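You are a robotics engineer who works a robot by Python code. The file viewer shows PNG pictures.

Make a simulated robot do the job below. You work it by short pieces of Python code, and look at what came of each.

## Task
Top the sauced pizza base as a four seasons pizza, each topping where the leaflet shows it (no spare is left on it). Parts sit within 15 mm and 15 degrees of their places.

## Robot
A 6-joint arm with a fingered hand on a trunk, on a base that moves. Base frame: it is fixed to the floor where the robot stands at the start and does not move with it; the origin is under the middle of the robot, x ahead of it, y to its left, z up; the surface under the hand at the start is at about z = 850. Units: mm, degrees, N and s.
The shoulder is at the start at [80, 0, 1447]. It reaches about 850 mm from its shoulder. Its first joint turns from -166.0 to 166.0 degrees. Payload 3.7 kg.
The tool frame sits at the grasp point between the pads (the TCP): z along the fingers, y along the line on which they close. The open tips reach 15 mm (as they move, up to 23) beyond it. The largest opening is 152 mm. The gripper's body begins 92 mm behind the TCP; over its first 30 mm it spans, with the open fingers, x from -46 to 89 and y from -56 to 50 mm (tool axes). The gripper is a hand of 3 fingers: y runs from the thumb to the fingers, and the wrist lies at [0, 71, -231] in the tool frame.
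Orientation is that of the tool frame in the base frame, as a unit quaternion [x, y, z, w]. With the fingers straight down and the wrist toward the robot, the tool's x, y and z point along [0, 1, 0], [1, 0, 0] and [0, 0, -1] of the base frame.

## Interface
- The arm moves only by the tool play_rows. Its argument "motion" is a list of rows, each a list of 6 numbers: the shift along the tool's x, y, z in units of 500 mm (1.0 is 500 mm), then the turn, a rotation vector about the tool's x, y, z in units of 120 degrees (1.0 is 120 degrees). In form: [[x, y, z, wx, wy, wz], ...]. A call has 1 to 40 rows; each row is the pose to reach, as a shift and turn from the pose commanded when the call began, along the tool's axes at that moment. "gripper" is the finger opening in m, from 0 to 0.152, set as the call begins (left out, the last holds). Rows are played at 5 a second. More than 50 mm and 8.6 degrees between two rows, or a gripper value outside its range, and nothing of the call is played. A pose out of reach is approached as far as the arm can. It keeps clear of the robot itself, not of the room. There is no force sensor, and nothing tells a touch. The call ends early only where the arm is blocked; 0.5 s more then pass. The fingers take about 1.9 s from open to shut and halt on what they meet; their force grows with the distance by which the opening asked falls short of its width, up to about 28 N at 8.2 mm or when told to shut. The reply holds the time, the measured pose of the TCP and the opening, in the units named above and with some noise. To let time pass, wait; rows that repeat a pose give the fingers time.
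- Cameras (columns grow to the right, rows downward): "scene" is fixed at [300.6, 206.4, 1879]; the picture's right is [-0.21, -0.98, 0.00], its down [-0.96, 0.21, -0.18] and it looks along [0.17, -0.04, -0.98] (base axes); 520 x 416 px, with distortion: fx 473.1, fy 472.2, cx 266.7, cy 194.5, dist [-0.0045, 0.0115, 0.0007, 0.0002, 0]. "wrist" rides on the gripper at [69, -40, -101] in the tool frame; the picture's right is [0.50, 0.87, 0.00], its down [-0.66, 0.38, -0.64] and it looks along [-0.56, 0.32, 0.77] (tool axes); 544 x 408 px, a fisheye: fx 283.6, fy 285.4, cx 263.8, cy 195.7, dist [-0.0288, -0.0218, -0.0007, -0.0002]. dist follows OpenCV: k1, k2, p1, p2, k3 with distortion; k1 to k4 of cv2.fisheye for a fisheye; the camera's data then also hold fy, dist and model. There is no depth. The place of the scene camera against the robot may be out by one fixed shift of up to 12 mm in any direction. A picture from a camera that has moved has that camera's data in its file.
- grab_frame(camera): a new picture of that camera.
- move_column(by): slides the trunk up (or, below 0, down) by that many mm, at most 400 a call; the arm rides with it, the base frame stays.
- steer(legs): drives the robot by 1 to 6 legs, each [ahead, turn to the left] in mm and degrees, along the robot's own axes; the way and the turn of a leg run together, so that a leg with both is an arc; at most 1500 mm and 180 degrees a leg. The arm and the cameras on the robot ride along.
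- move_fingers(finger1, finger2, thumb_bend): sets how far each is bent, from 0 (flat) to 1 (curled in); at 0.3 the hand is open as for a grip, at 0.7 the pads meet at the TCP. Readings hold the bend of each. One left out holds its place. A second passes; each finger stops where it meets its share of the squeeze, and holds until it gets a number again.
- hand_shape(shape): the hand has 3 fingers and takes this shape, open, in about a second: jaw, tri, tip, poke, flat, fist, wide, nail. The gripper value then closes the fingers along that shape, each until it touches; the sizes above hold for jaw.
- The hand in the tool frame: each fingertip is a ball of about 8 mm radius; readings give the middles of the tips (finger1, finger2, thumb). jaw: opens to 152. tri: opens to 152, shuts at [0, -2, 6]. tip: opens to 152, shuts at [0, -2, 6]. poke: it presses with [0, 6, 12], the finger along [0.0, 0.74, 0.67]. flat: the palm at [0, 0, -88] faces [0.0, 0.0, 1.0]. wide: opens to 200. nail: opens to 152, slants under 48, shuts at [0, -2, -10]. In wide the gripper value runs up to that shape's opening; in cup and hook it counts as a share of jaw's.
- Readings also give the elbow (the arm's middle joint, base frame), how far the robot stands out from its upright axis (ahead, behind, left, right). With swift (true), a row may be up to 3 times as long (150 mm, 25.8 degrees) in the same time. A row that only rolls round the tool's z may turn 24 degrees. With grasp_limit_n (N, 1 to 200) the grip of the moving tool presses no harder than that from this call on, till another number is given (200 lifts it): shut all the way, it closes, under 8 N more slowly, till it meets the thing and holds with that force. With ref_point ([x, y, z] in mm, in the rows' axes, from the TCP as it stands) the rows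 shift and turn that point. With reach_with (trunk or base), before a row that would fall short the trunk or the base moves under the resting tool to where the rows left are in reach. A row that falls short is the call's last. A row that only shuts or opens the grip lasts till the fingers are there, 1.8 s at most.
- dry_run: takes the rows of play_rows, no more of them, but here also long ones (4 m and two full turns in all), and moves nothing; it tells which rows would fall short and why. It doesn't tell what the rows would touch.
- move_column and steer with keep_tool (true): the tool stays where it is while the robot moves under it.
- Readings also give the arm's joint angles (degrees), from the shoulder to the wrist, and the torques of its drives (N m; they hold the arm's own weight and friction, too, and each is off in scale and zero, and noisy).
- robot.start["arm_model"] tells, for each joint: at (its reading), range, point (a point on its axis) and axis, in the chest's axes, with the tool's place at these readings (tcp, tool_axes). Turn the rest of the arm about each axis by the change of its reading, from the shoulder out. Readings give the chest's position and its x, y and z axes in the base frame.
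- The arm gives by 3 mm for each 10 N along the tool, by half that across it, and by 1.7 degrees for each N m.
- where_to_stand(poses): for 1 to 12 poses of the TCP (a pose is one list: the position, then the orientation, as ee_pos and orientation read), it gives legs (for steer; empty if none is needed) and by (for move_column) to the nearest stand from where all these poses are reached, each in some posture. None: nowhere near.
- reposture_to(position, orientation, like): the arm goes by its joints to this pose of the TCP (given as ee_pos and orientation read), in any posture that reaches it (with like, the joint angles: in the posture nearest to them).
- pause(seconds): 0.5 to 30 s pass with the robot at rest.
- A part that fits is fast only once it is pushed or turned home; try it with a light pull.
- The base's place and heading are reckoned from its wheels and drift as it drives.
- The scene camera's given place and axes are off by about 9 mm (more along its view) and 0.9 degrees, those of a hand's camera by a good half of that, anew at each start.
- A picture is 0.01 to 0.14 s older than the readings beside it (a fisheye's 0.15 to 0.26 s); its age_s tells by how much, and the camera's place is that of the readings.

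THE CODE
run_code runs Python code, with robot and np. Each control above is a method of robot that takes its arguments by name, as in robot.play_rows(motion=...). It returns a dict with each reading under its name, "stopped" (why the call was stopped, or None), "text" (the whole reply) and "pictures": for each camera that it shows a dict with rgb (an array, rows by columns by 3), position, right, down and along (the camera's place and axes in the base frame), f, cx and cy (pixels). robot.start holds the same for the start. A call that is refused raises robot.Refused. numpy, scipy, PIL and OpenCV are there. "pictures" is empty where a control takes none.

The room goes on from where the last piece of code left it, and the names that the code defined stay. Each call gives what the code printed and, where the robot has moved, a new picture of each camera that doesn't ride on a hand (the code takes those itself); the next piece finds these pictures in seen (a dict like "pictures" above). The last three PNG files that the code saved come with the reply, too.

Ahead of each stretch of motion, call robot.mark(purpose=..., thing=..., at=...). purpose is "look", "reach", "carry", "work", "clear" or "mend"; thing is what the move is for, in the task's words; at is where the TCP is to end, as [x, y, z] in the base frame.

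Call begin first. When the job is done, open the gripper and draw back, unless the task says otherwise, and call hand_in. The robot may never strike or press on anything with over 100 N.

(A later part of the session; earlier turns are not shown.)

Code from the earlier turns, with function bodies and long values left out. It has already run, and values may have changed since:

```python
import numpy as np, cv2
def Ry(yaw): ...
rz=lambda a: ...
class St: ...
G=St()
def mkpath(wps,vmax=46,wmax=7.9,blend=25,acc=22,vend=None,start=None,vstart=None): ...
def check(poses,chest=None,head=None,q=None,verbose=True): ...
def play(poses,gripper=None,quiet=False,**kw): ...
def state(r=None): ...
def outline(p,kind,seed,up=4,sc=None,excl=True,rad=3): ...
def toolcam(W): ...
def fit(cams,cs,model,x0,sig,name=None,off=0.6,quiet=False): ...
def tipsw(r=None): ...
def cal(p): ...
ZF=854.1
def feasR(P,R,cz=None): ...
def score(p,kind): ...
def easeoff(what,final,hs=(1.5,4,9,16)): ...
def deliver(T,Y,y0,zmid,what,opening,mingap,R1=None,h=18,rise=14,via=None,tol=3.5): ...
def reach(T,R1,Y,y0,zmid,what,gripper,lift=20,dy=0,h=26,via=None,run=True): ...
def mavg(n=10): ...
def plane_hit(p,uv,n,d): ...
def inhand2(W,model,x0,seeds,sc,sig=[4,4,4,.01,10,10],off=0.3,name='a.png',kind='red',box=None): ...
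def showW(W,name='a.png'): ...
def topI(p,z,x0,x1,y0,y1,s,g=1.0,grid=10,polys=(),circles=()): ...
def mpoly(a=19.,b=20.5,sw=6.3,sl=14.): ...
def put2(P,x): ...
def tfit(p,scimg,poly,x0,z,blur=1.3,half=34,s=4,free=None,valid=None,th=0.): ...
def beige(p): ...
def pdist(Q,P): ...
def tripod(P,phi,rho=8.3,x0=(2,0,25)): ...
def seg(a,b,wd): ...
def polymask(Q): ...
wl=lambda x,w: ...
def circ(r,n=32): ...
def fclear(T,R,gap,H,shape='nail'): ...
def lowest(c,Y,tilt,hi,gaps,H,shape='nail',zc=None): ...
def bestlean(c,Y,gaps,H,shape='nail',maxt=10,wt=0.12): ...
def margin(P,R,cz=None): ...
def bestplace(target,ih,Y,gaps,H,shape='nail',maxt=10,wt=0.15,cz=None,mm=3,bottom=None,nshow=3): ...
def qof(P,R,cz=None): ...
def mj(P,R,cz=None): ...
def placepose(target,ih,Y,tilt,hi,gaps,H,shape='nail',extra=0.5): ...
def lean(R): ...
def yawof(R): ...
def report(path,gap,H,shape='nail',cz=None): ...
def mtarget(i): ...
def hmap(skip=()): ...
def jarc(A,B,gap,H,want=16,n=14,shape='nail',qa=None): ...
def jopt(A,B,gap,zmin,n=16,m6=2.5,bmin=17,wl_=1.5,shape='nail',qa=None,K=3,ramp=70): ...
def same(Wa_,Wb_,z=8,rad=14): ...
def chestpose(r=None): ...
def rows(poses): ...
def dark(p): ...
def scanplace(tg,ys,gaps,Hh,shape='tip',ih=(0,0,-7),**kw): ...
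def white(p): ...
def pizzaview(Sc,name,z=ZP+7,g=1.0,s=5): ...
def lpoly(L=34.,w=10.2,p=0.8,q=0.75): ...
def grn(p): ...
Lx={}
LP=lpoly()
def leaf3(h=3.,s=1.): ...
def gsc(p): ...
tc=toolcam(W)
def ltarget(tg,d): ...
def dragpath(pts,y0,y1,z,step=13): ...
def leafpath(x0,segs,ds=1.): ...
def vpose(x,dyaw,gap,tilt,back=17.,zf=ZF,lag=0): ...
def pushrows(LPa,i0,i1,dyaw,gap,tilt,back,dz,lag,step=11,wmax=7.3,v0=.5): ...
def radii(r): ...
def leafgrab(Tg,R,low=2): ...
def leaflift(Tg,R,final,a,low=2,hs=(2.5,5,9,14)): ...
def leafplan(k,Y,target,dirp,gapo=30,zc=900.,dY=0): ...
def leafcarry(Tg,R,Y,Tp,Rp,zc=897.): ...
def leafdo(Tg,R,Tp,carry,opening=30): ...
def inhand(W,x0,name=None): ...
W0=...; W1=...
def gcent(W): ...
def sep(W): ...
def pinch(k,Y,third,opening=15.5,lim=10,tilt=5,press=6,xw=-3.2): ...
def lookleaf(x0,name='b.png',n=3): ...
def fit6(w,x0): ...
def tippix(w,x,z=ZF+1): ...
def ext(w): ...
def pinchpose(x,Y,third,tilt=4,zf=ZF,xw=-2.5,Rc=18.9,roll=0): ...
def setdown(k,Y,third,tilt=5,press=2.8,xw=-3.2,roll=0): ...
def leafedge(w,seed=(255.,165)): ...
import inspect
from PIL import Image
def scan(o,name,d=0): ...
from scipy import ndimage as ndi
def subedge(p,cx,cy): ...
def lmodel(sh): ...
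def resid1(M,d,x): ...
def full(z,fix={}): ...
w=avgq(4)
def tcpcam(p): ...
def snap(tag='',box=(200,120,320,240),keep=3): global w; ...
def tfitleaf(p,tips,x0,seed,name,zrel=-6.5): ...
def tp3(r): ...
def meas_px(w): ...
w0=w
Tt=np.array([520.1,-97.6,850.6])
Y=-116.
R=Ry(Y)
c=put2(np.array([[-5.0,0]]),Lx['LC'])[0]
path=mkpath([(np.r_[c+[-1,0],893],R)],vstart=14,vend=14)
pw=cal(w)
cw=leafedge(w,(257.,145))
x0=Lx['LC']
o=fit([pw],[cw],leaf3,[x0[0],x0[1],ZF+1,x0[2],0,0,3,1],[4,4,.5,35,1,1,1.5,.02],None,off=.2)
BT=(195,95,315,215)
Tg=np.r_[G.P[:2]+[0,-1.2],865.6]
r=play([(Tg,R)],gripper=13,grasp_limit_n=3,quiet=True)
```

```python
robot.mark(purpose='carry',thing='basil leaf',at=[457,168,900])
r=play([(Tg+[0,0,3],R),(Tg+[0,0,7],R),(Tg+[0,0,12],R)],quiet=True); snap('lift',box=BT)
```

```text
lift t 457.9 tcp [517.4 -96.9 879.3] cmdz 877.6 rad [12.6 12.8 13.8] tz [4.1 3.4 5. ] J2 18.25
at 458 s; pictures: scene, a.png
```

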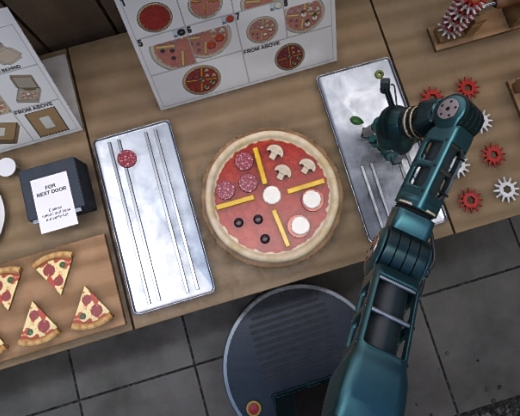

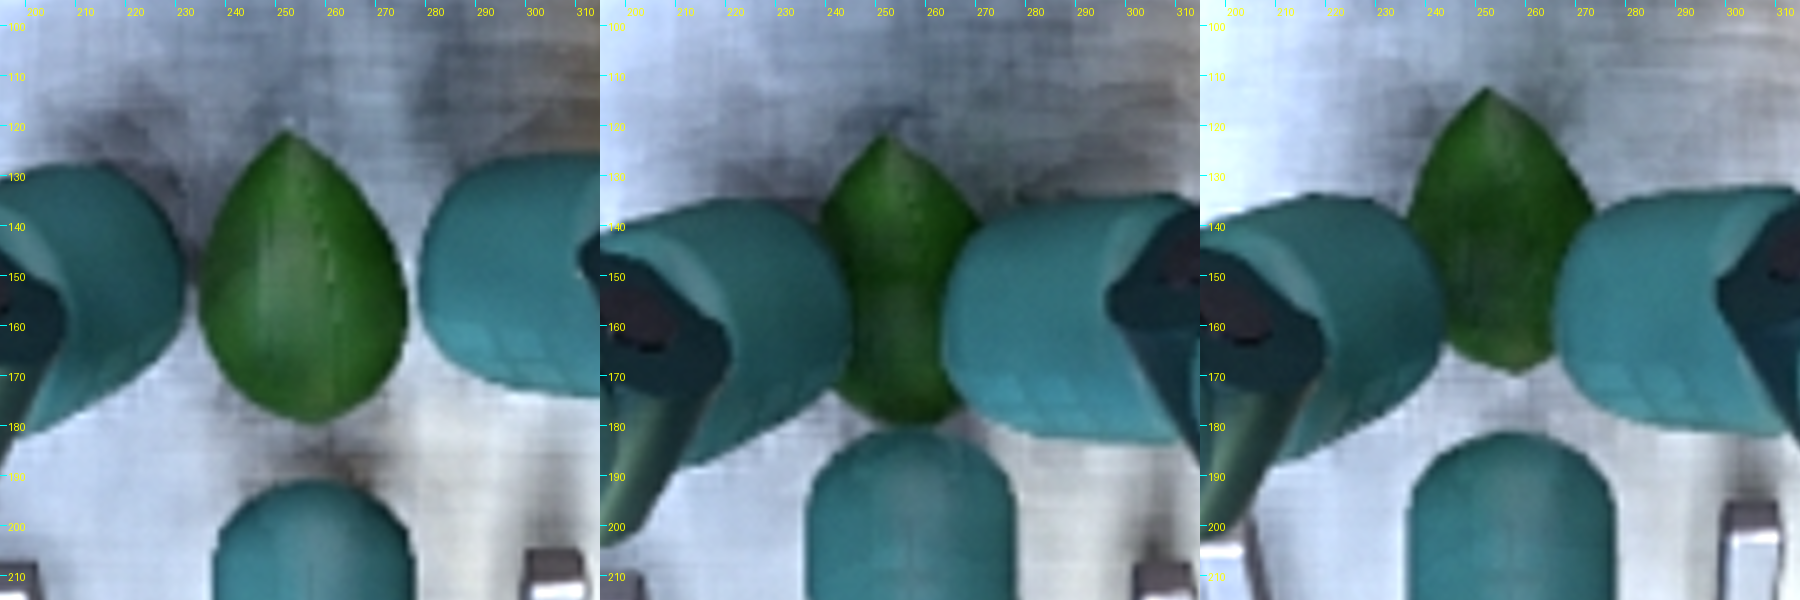

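```python
pw=cal(w); cw=leafedge(w,(255.,130)); x0=Lx['LC']
o=fit([pw],[cw],leaf3,[x0[0],x0[1],ZF+1,x0[2],0,0,3,1],[4,4,.5,35,1,1,1.5,.02],None,off=.2); print(o.round(2)[[0,1,3]])
Lx['LC']=np.array([522.3,-96.0,6.8]); Y=-114.5; R=Ry(Y); c=put2(np.array([[-5.0,0]]),Lx['LC'])[0]; cc=c+[-1,-0.5]
robot.mark(purpose='mend',thing='basil leaf',at=[517,-96,892])
r=play([(np.r_[cc,886],R),(np.r_[cc,892],R)],quiet=True)
r=robot.hand_shape(shape='nail'); G.last=r
robot.mark(purpose='reach',thing='basil leaf',at=[517,-96,852])
r=play([(np.r_[cc,892],R)],gripper=25,grasp_limit_n=200,quiet=True); state()
r=play([(np.r_[cc,880],R),(np.r_[cc,866],R),(np.r_[cc,858],R),(np.r_[cc,857],R)],quiet=True); snap('nail')
```

```text
fit [ 5.234e+02 -9.540e+01  8.550e+02  7.800e+00 -5.000e-01  1.000e-01
  3.000e+00  1.000e+00] med res 0.28 n 91
[523.45 -95.39   7.84]
tips [[18.0, 9.9, -11.3], [-16.9, 10.4, -10.6], [-0.2, -21.6, -10.1]] bend [0.7, 0.7, 0.55] tq [-0.09, 18.29, 2.96, 5.85, 0.73, -0.44, 0.03] gap 25.9
nail t 463.7 tcp [518.4 -96.9 859.5] cmdz 857.0 rad [20.9 20.7 21.4] tz [-10.  -10.4 -10.2] J2 17.49
at 464 s; pictures: scene, a.png
```

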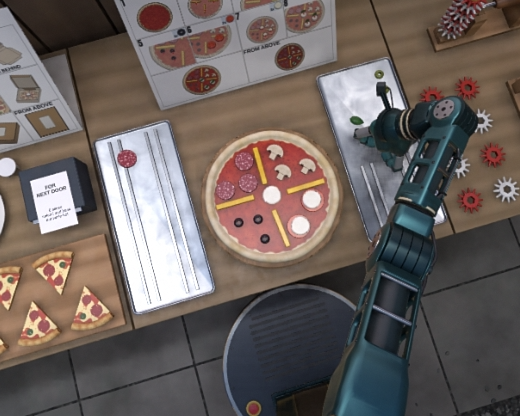

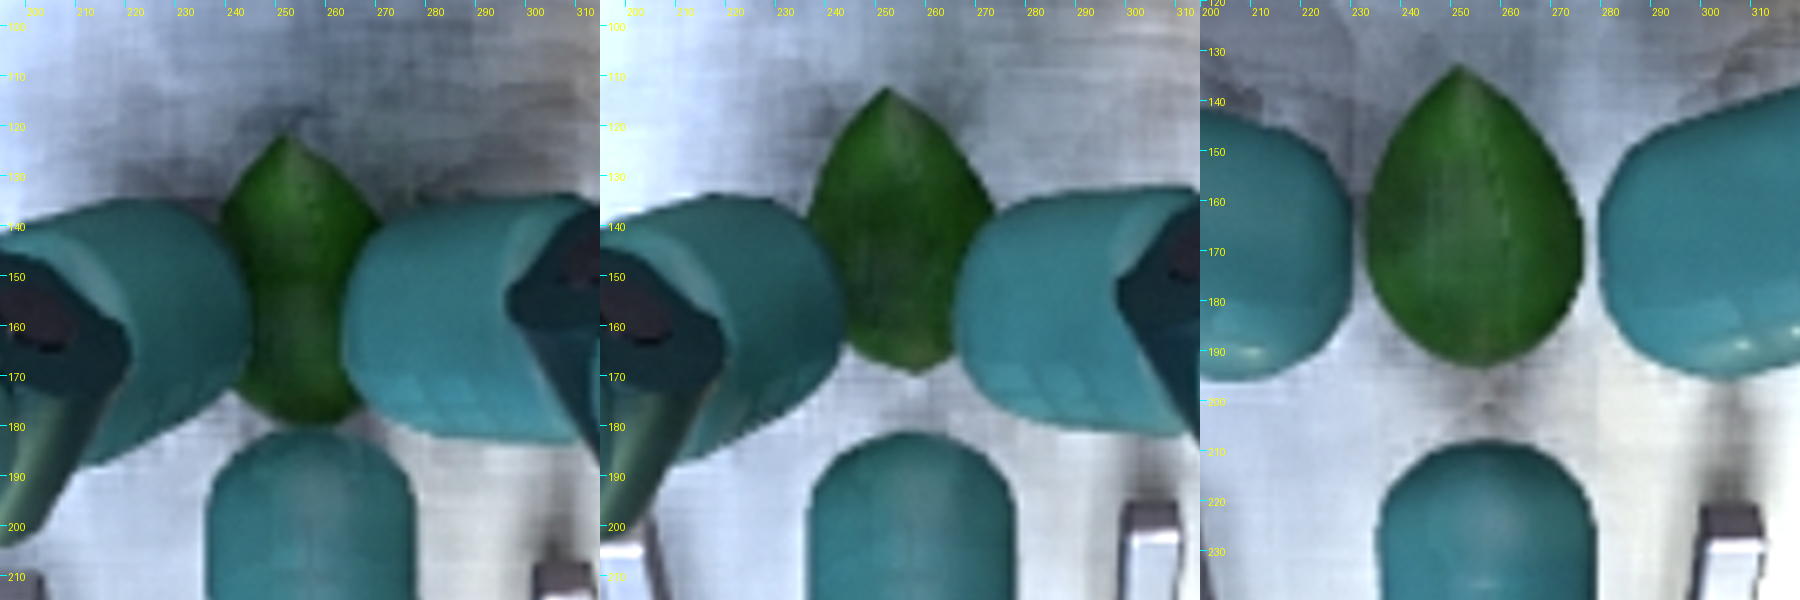

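```python
Tg=np.r_[cc,849.0]
r=play([(Tg+[0,0,4],R),(Tg+[0,0,1],R),(Tg,R)],quiet=True)
r=play([(Tg,R)],gripper=12,grasp_limit_n=1,quiet=True); snap('close')
r=play([(Tg-[0,0,3],R),(Tg-[0,0,6],R),(Tg-[0,0,8],R)],quiet=True); snap('press'); print(r['joint torques'])
```

```text
close t 465.1 tcp [517.  -96.3 853.3] cmdz 849.0 rad [17.9 19.  17.7] tz [ -9.7  -9.4 -10. ] J2 16.93
press t 466.0 tcp [516.1 -95.8 852.4] cmdz 841.0 rad [17.3 18.6 18.4] tz [-11.2 -11.5 -11.1] J2 12.0
[-0.03, 12.0, 2.77, 2.62, -0.41, 0.25, -0.2]
at 466 s; pictures: scene, a.png
```

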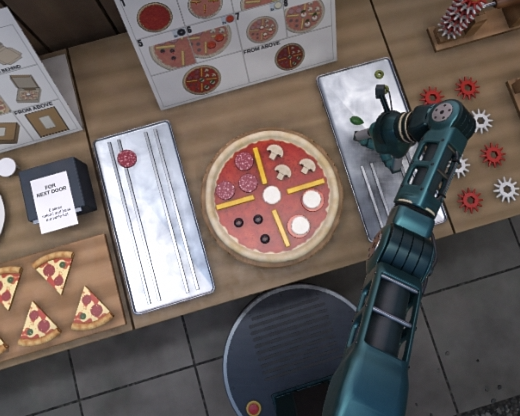

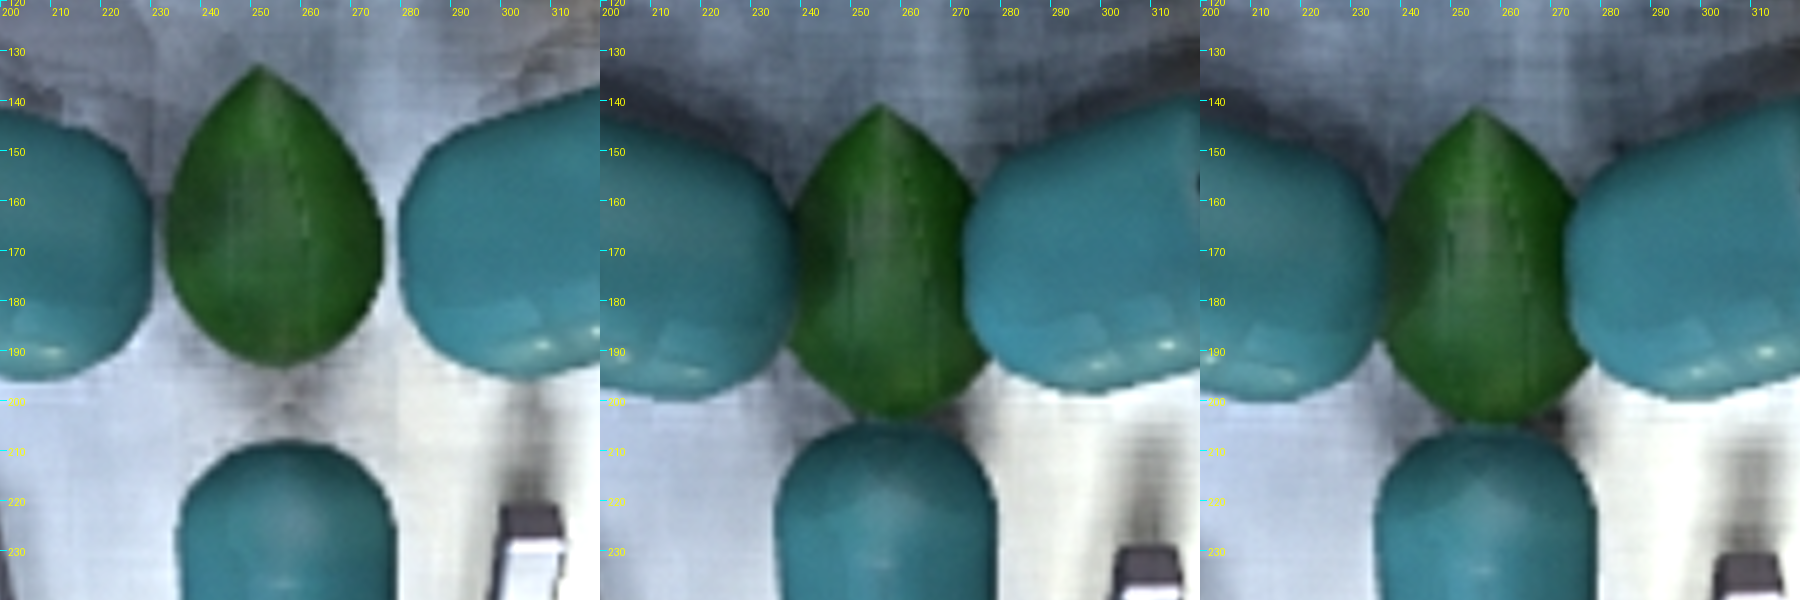

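```python
r=play([(Tg-[0,0,12],R),(Tg-[0,0,16],R)],quiet=True); snap('press2'); print(r['joint torques'])
r=play([(Tg-[0,0,16],R)],gripper=8,grasp_limit_n=6,quiet=True); snap('squeeze'); print(r['joint torques'])
```

```text
press2 t 466.6 tcp [517.2 -95.1 850.3] cmdz 833.0 rad [17.6 18.6 17.8] tz [-12.8 -11.8 -12.1] J2 6.92
[0.35, 6.92, 3.08, 0.32, -1.19, 1.07, -0.47]
squeeze t 467.0 tcp [517.3 -95.  850.1] cmdz 833.0 rad [17.6 18.6 17.8] tz [-12.8 -11.8 -12.1] J2 6.89
[0.12, 6.89, 2.95, 0.37, -1.25, 1.16, -0.54]
at 467 s; pictures: scene, a.png
```

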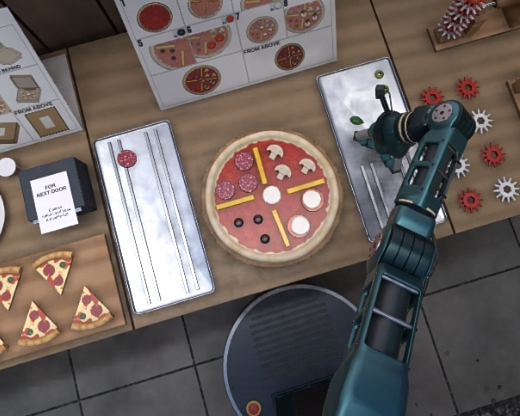

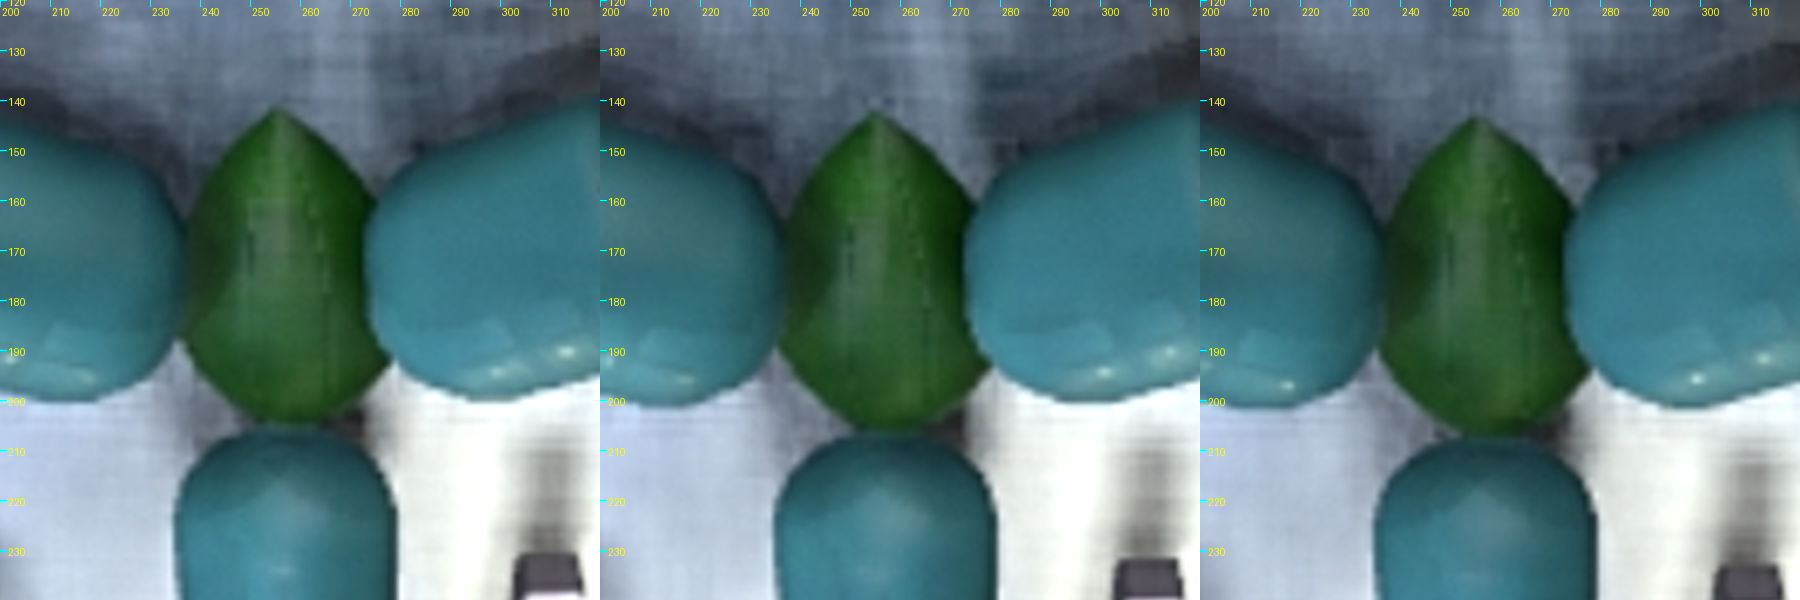

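```python
r=play([(Tg-[0,0,16],R),(Tg-[0,0,16.1],R),(Tg-[0,0,16],R)],gripper=4,grasp_limit_n=12,quiet=True); snap('sq12'); print(r['joint torques'],meas_px(w))
```

```text
sq12 t 467.8 tcp [518.  -96.  848.8] cmdz 833.0 rad [ 9.  10.2 14.4] tz [-17.9 -17.  -15.3] J2 7.83
[0.81, 7.83, 2.87, 1.55, -1.49, 1.03, -0.31] (244, 257)
at 468 s; pictures: scene, a.png
```

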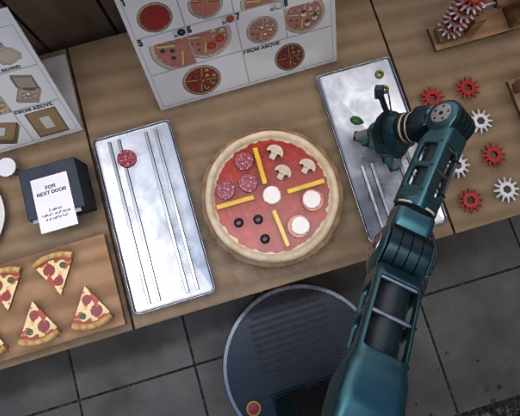

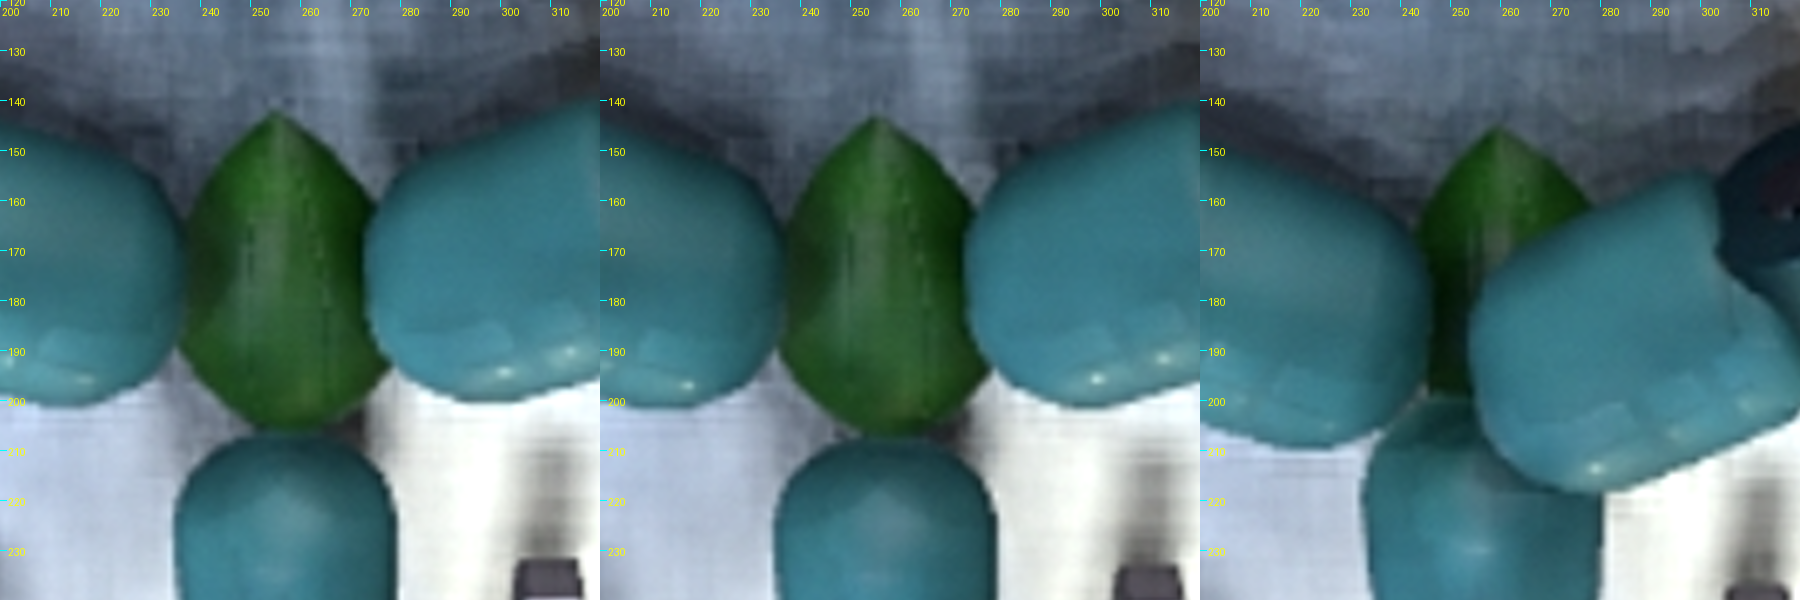

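```python
r=play([(Tg-[0,0,10],R),(Tg-[0,0,4],R),(Tg+[0,0,1],R),(Tg+[0,0,6],R)],gripper=12,grasp_limit_n=2,quiet=True); snap('up'); print(r['joint torques'],meas_px(w))
```

```text
up t 469.1 tcp [517.9 -98.5 856.8] cmdz 855.0 rad [14.  13.5 13.6] tz [-10.2  -9.8  -9.9] J2 18.12
[0.09, 18.12, 2.74, 6.01, 0.71, -0.52, 0.05] (244, 263)
at 469 s; pictures: scene, a.png
```

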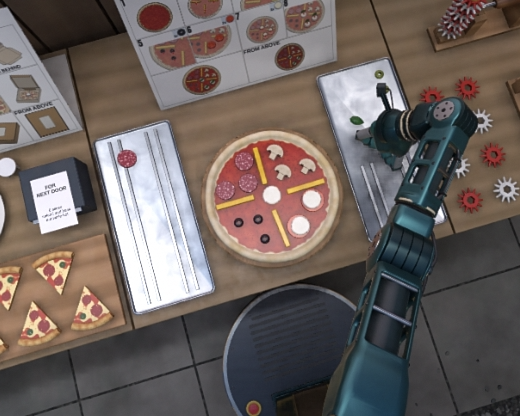

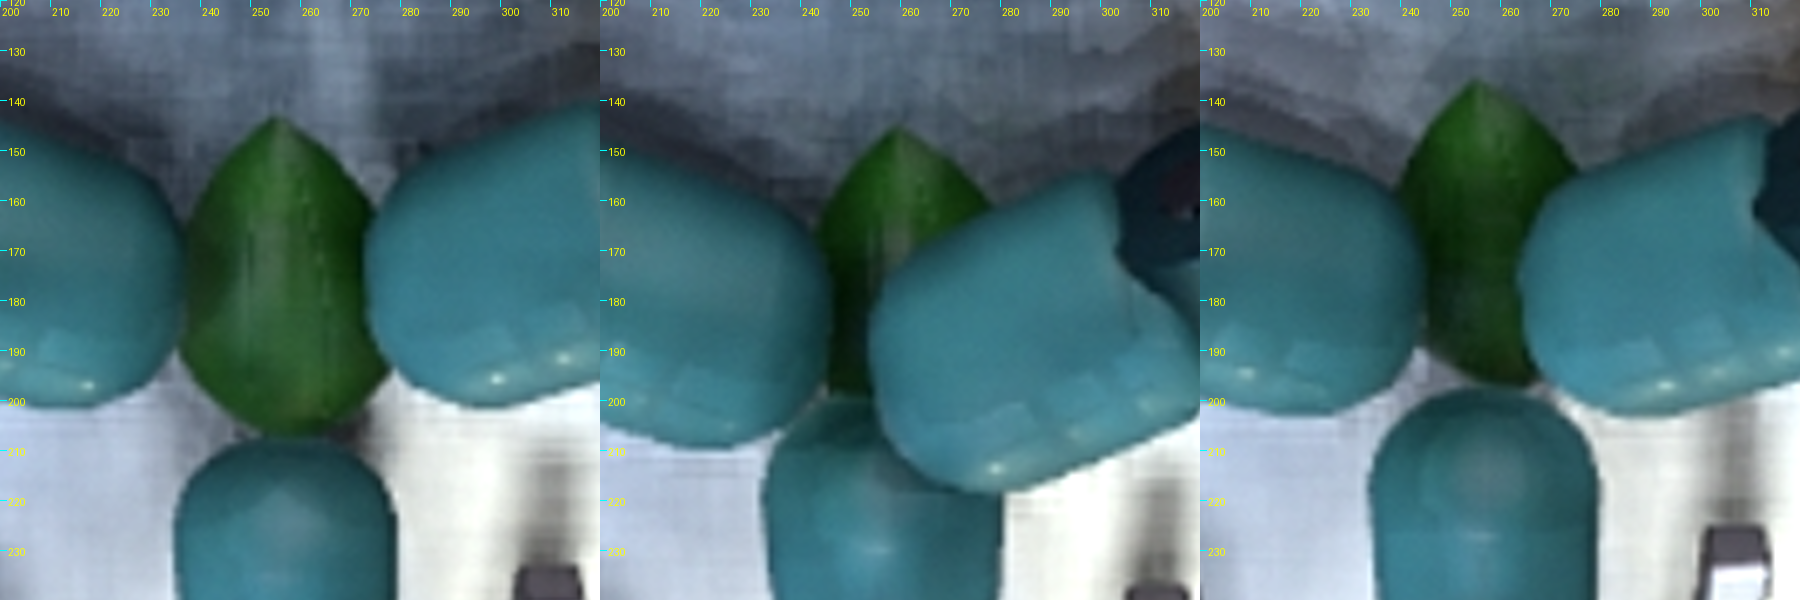

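```python
shb=np.array([32.5,10.25,.79,.68,3.,0.01,0,.7]); Mb=lmodel(shb)-[0,0,2]
def edges(p,seed,dil=3):
    a=p['rgb'].astype(np.float32); c=outline(p,'green',np.array(seed),sc=gsc(p),excl=False)
    f=(a[...,2]>0.8*a[...,1])&(a[...,0]<0.72*a[...,1])&(a.sum(-1)<330); f=ndi.binary_dilation(ndi.binary_opening(f,iterations=2),iterations=dil)
    return c[~f[np.round(c[:,1]).astype(int),np.round(c[:,0]).astype(int)]]
Image.fromarray(np.clip((np.clip(tc['rgb'][120:240,200:320],0,255)/255.)**.5*255,0,255).astype(np.uint8)).resize((840,840),Image.BICUBIC).save('c.png')
cw=edges(tc,(255.,175))
for r0 in (-30,0,30):
    o=fit([tc],[cw],Mb,[-3,-2,4,-95,r0,0],[6,6,2.5,35,30,15],'a.png' if r0==0 else None,off=0.2); print(o.round(1))
q=toolcam(W1); cw=edges(W1,(255.,165)); o=fit([q],[cw],Mb,[-6,11,3,120,0,0],[6,6,3,35,30,15],'b.png',off=0.2); print(o.round(1))
q=toolcam(W0); cw=edges(W0,(255.,165)); o=fit([q],[cw],Mb,[-6,11,3,120,0,0],[6,6,3,35,30,15],None,off=0.2); print(o.round(1))
```

```text
fit [ -4.1  -1.    3.3 -93.5   4.4  -4.3] med res 0.18 n 82
[ -4.1  -1.    3.3 -93.5   4.4  -4.3]
fit [ -4.1  -0.9   3.5 -93.4   4.5  -4.4] med res 0.18 n 82
[ -4.1  -0.9   3.5 -93.4   4.5  -4.4]
fit [ -4.1  -0.8   3.6 -93.3   4.6  -4.4] med res 0.18 n 82
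[ -4.1  -0.8   3.6 -93.3   4.6  -4.4]
fit [ -4.9   7.5   2.7 118.6  -2.8   5.2] med res 0.13 n 107
[ -4.9   7.5   2.7 118.6  -2.8   5.2]
fit [ -5.    7.6   3.1 115.7  -3.3   2.6] med res 0.21 n 122
[ -5.    7.6   3.1 115.7  -3.3   2.6]
at 469 s; pictures: c.png, a.png, b.png
```

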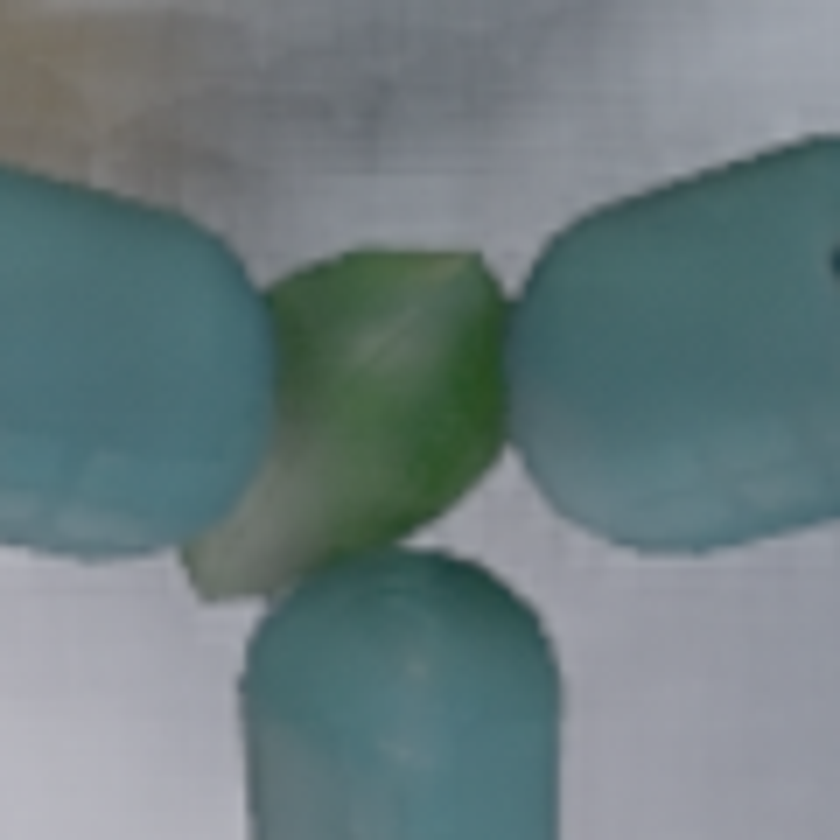

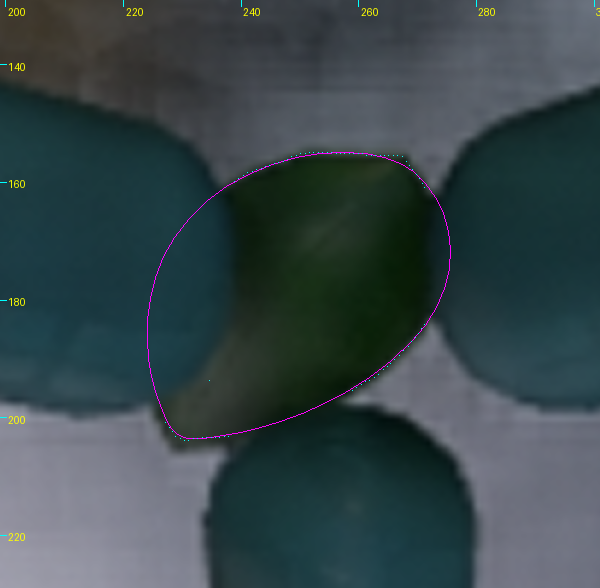

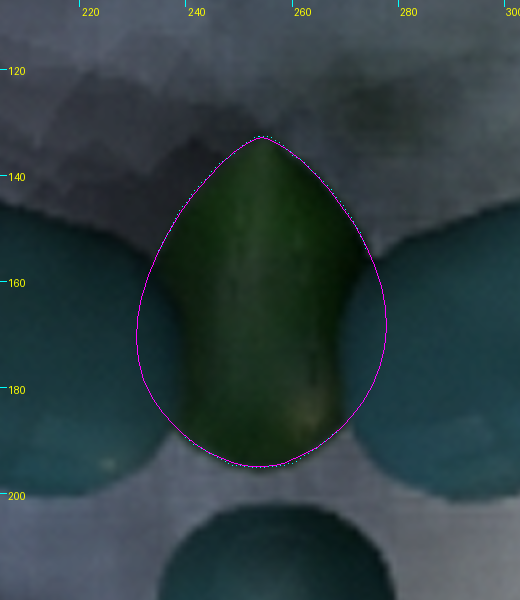

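```python
import linecache
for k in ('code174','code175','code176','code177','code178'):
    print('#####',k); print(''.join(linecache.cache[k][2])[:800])
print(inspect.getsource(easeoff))
for e in G.log:
    t,Pc,Rc_,P,Rm,ft=e; ft=np.array(ft)
    if 290<t<304: print('%.1f'%t,Pc.round(0),'y%.0f'%yawof(Rm),ft[:,2],np.linalg.norm(ft[:,:2],axis=1).round(1))
```

```text
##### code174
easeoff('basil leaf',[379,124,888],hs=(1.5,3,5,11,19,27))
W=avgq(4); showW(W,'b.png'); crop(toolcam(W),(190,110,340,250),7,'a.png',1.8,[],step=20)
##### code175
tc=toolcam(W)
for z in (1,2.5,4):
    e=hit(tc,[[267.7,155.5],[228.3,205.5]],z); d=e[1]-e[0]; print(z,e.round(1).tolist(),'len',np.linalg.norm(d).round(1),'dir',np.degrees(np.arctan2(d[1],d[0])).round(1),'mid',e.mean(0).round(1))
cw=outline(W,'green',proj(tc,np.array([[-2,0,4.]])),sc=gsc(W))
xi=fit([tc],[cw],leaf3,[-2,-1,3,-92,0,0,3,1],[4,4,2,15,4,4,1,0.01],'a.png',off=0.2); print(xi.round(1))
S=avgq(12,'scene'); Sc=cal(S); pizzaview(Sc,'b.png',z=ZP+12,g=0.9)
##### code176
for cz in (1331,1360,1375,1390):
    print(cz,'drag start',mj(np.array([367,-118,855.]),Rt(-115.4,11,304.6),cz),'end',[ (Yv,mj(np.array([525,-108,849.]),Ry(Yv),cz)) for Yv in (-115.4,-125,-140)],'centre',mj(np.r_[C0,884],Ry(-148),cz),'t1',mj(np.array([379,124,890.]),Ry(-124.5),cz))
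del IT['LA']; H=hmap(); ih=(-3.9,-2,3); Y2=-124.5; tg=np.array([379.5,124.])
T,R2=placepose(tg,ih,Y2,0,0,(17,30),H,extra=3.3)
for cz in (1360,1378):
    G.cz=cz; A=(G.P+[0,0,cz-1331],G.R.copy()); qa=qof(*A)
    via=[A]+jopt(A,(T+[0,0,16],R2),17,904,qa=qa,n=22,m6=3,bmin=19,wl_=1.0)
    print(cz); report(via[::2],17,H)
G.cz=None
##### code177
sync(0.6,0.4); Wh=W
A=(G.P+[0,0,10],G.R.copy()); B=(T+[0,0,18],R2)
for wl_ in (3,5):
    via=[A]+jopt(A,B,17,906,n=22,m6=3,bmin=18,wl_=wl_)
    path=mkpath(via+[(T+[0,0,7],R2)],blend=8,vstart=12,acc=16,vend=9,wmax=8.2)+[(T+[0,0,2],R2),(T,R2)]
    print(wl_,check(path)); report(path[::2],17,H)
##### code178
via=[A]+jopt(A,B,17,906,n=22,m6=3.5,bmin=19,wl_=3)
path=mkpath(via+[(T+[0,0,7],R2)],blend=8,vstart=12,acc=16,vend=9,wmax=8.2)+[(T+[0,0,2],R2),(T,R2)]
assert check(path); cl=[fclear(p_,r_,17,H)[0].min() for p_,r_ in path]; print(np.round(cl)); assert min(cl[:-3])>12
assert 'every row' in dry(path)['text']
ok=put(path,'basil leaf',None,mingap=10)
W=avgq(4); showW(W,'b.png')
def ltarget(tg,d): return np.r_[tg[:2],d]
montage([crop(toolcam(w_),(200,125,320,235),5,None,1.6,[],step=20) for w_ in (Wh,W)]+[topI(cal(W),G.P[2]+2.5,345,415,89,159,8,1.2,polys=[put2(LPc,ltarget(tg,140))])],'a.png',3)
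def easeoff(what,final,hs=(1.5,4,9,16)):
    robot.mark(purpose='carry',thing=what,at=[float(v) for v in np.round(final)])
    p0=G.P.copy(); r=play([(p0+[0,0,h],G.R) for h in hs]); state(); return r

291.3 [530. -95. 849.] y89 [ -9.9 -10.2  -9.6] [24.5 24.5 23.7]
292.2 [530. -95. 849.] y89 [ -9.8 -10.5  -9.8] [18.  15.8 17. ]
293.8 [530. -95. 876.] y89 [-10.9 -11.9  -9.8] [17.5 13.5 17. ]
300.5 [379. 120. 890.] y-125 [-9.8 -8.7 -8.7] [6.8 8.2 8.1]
at 469 s; pictures: none, as the robot has not moved
```

```python
robot.mark(purpose='work',thing='basil leaf',at=[524,-80,853])
p0=G.P.copy(); z=851.3
path=[(np.r_[p0[:2],852.5],R),(np.r_[p0[:2],z],R)]; G0=(G.P,G.R)
v=np.array([.5,1,1,1,1,.9,.5]); u=np.cumsum(v)/v.sum()
path+=[(np.r_[p0[:2]+a*np.array([7,17.]),z],Ry(Y-a*42)) for a in u]; assert check(path)
r=play(path,quiet=True); snap('turn')
pw=cal(w); cw=leafedge(w,(256.,160))
o=fit([pw],[cw],leaf3,[528,-83,ZF+1,-33,0,0,3,1],[4,4,.5,35,1,1,1.5,.02],'b.png',off=.2); print(o.round(2)[[0,1,3]])
```

```text
n 9 q end [ 39.  35.   0.  69.  33. -81. 124.] min [ 39.  35.   0.  42.  33. -99.  81.] max [ 42.  48.   0.  69.  40. -81. 124.]
turn t 471.3 tcp [523.9 -80.8 855.2] cmdz 851.3 rad [14.  15.6 13.6] tz [-10.2  -9.4  -9.9] J2 14.04
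fit [ 5.253e+02 -8.580e+01  8.552e+02 -3.600e+00 -1.000e-01  4.000e-01
  3.000e+00  1.000e+00] med res 0.31 n 60
[525.29 -85.8   -3.64]
at 471 s; pictures: scene, a.png, b.png
```

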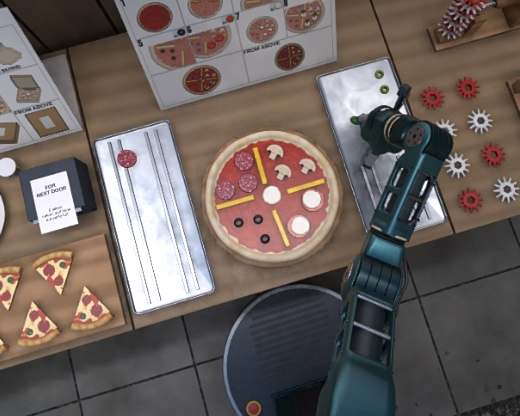

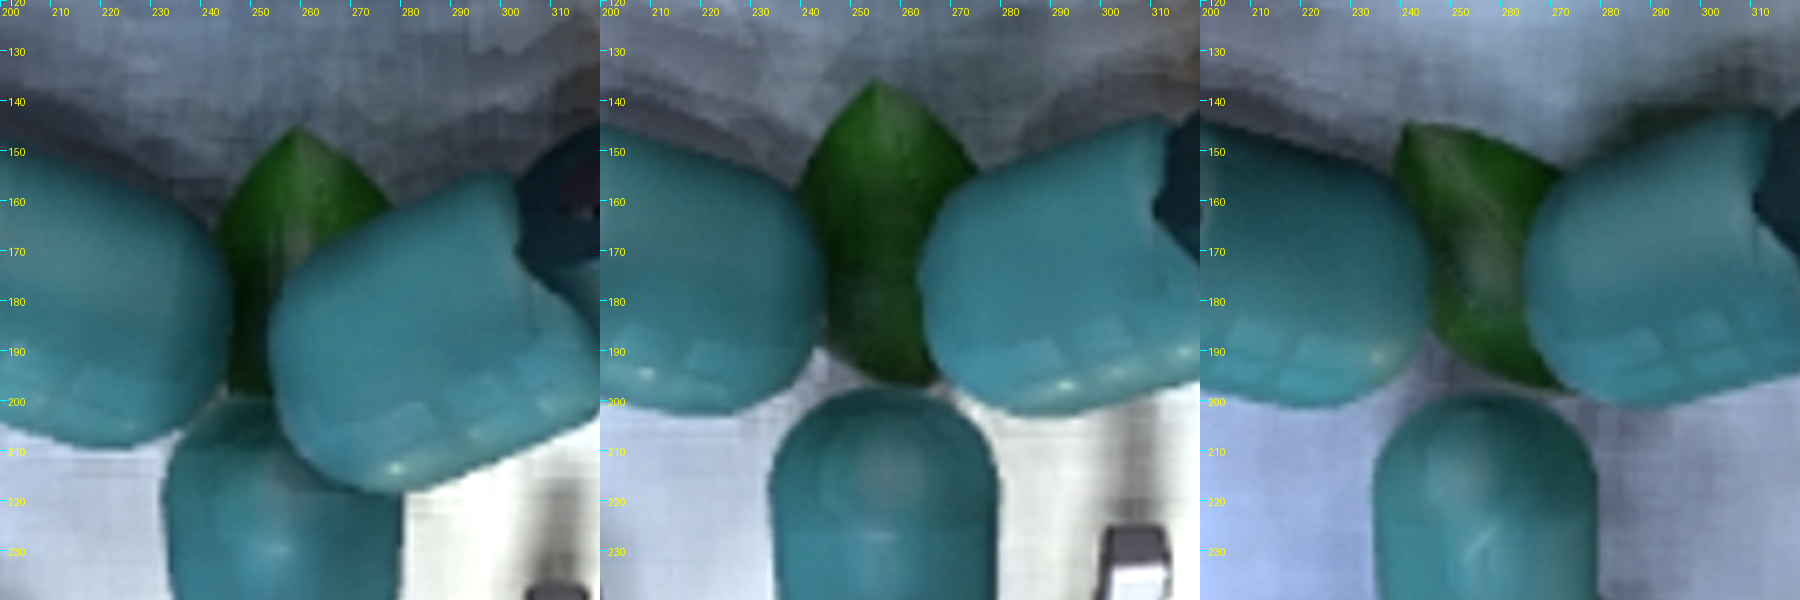

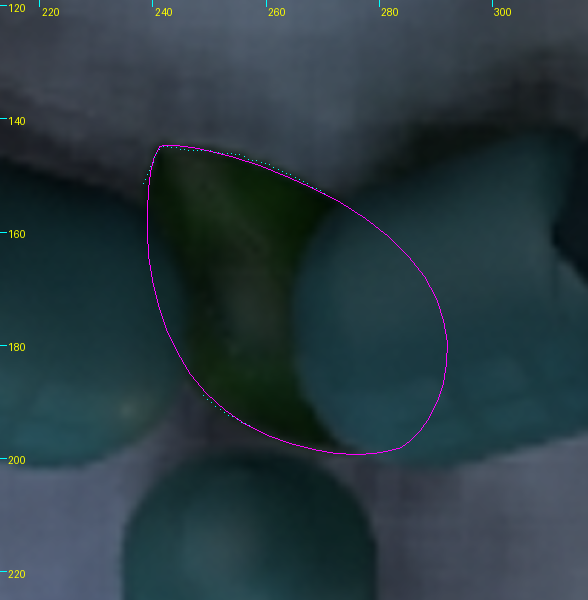

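```python
Lx['LC']=o[[0,1,3]]; Y=-150.; R=Ry(Y); phi=Y-Lx['LC'][2]
xt=tripod(LP,phi,rho=6,x0=(-1,0,18))[0]; c=put2(xt[None,:2],Lx['LC'])[0]; print(phi,xt.round(1),c.round(1))
robot.mark(purpose='work',thing='basil leaf',at=[float(v) for v in np.round(np.r_[c,852])])
p0=G.P.copy(); off=np.array([0.3,0.0])
r=play([(p0+[0,0,5],G.R),(np.r_[c-off,857.5],R),(np.r_[c-off,857.],R),(np.r_[c-off,856.],R)],gripper=30,grasp_limit_n=200,quiet=True); snap('open')
pw=cal(w); cw=leafedge(w,(256.,170))
o=fit([pw],[cw],leaf3,[*Lx['LC'][:2],ZF+1,Lx['LC'][2],0,0,3,1],[4,4,.5,35,1,1,1.5,.02],None,off=.2); print(o.round(2)[[0,1,3]]); Lx['LC']=o[[0,1,3]]
print(pdist(tipsw()[:,:2],put2(LP,Lx['LC']))[0].round(1))
```

```text
-146.35637649297442 [-2.3  1.7 17.8] [523.1 -84. ]
open t 472.6 tcp [523.3 -83.5 857. ] cmdz 856.0 rad [23.9 23.6 24.6] tz [ -9.9  -9.6 -10.5] J2 16.85
fit [ 5.257e+02 -8.490e+01  8.549e+02 -6.500e+00 -7.000e-01 -0.000e+00
  3.000e+00  1.000e+00] med res 0.14 n 191
[525.66 -84.94  -6.5 ]
[13.7  9.8 11.8]
at 473 s; pictures: scene, a.png
```

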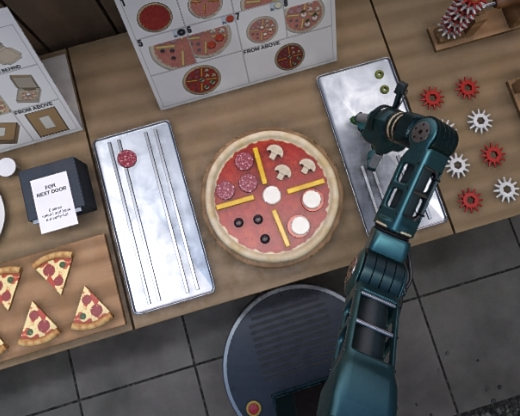

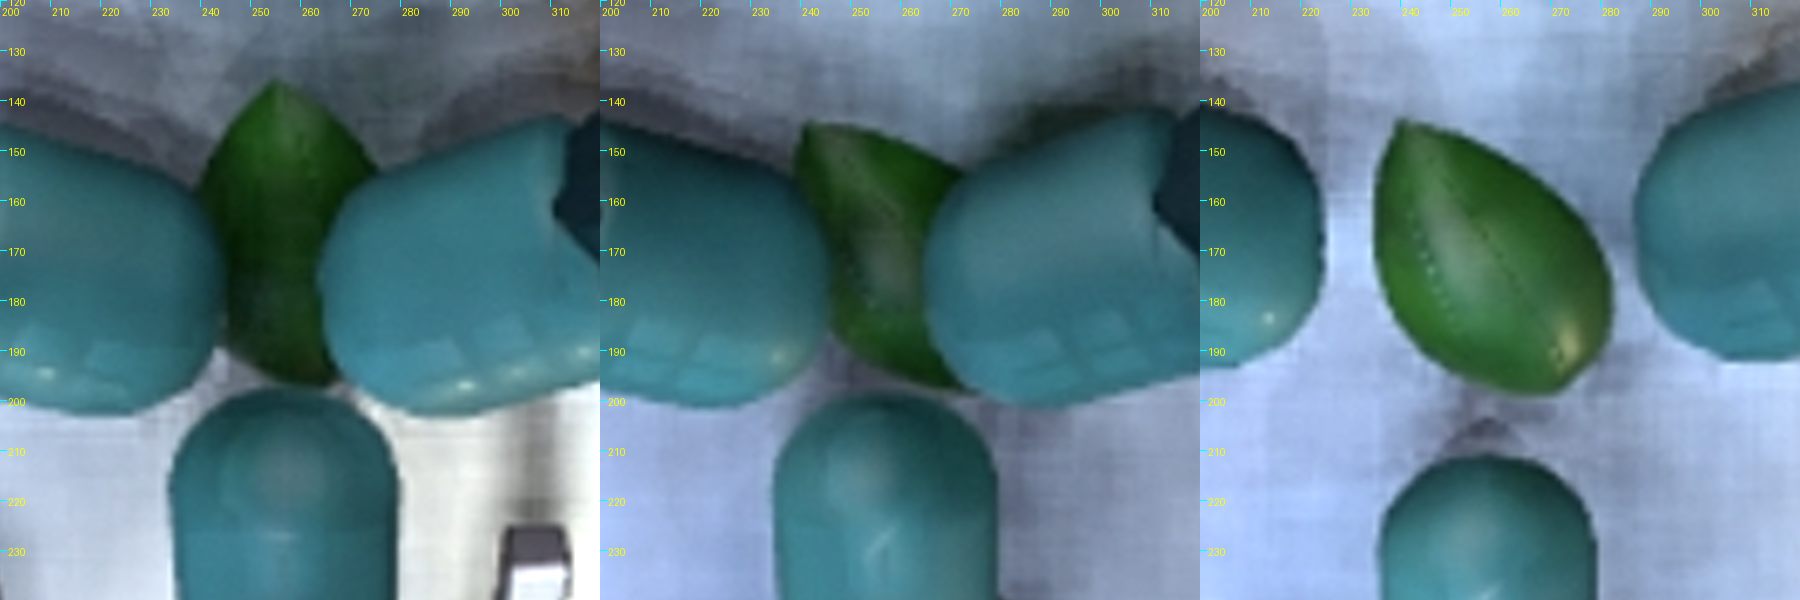

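```python
xt=tripod(LP,Y-Lx['LC'][2],rho=6,x0=(-1,0,18))[0]; c=put2(xt[None,:2],Lx['LC'])[0]; Tg=np.r_[c-off,850.0]
r=play([(Tg+[0,0,3],R),(Tg,R)],quiet=True)
r=play([(Tg,R)],gripper=16,grasp_limit_n=1,quiet=True); snap('close')
v=np.array([.6,1,1,1,.7]); u=np.cumsum(v)/v.sum()
path=[(Tg+a*np.array([0,3.,0]),Ry(Y-a*33)) for a in u]; assert check(path)
r=play(path,quiet=True); snap('turn')
def rhos(w,x0,seed=(256.,170)):
    pw=cal(w); cw=leafedge(w,seed)
    o=fit([pw],[cw],leaf3,[x0[0],x0[1],ZF+1,x0[2],0,0,3,1],[4,4,.5,35,1,1,1.5,.01],None,off=.2,quiet=True)[[0,1,3]]
    P_,R_=tcpcam(w); t=np.array([P_+R_@q for q in np.array(G.last['fingertips'])])
    print('leaf',o.round(1),'rho',pdist(t[:,:2],put2(LP,o))[0].round(1),'fingers in leaf frame',((np.c_[t[:,:2]-o[:2],np.zeros(3)])@rz(o[2]))[:,:2].round(1).tolist()); return o
Lx['LC']=rhos(w,Lx['LC']+[0,3,-33])
```

```text
close t 475.5 tcp [523.3 -82.4 852.4] cmdz 850.0 rad [17.8 15.3 17.6] tz [ -9.9 -10.9 -10.2] J2 14.77
n 5 q end [ 37.  31.   0.  76.  19. -71. 151.] min [ 37.  31.   0.  67.  19. -82. 121.] max [ 40.  36.   0.  76.  34. -71. 151.]
turn t 477.0 tcp [524.3 -78.9 852.2] cmdz 850.0 rad [17.8 16.3 17.6] tz [ -9.9 -11.3 -10.2] J2 14.19
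leaf [524.6 -82.7 -32.3] rho [4.6 6.1 6.5] fingers in leaf frame [[-2.6, -14.8], [-16.2, 11.6], [12.8, 12.0]]
at 477 s; pictures: scene, a.png
```

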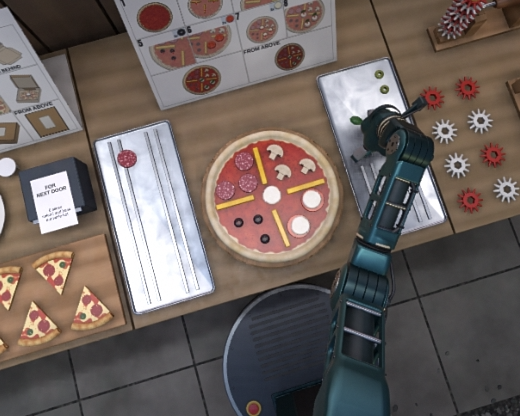

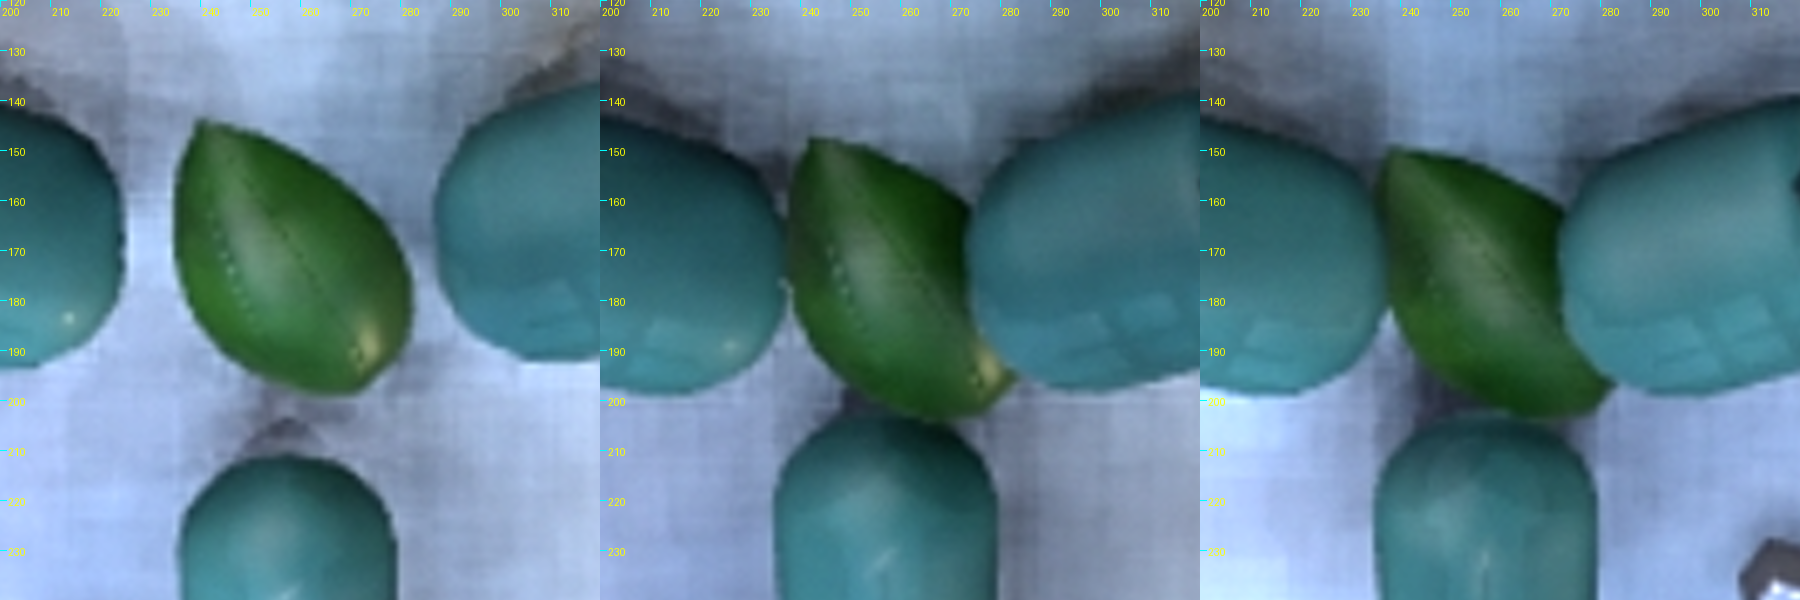

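```python
Y=Lx['LC'][2]-90; R=Ry(Y); xt=tripod(LP,-90,rho=6,x0=(-1,0,18))[0]; c=put2(xt[None,:2],Lx['LC'])[0]; print(Y,xt.round(1),c.round(1))
robot.mark(purpose='reach',thing='basil leaf',at=[float(v) for v in np.round(np.r_[c,852])])
p0=G.P.copy(); off=np.array([0.8,0.3])
path=[(p0+[0,0,1],G.R),(p0+[0,0,7],G.R)]+mkpath([(np.r_[c-off,857.5],R)],start=(p0+[0,0,7],G.R),vstart=35,vend=30)+[(np.r_[c-off,856.5],R)]; assert check(path)
r=play(path,gripper=30,grasp_limit_n=200,quiet=True); snap('open'); Lx['LC']=rhos(w,Lx['LC'])
```

```text
-122.25146505754455 [-1.6 -1.8 17.9] [522.3 -83.3]
n 12 q end [ 41.  44.   0.  51.  40. -97.  91.] min [ 37.  31.   0.  51.  19. -97.  91.] max [ 41.  44.   0.  77.  40. -72. 152.]
open t 480.4 tcp [521.8 -82.1 857.7] cmdz 856.5 rad [24.4 22.9 24.4] tz [-10.5  -9.6  -9.9] J2 17.38
leaf [522.6 -81.3 -31.9] rho [12.3  9.4 13.2] fingers in leaf frame [[20.6, -13.8], [-20.2, -12.6], [-0.0, 23.3]]
at 480 s; pictures: scene, a.png
```

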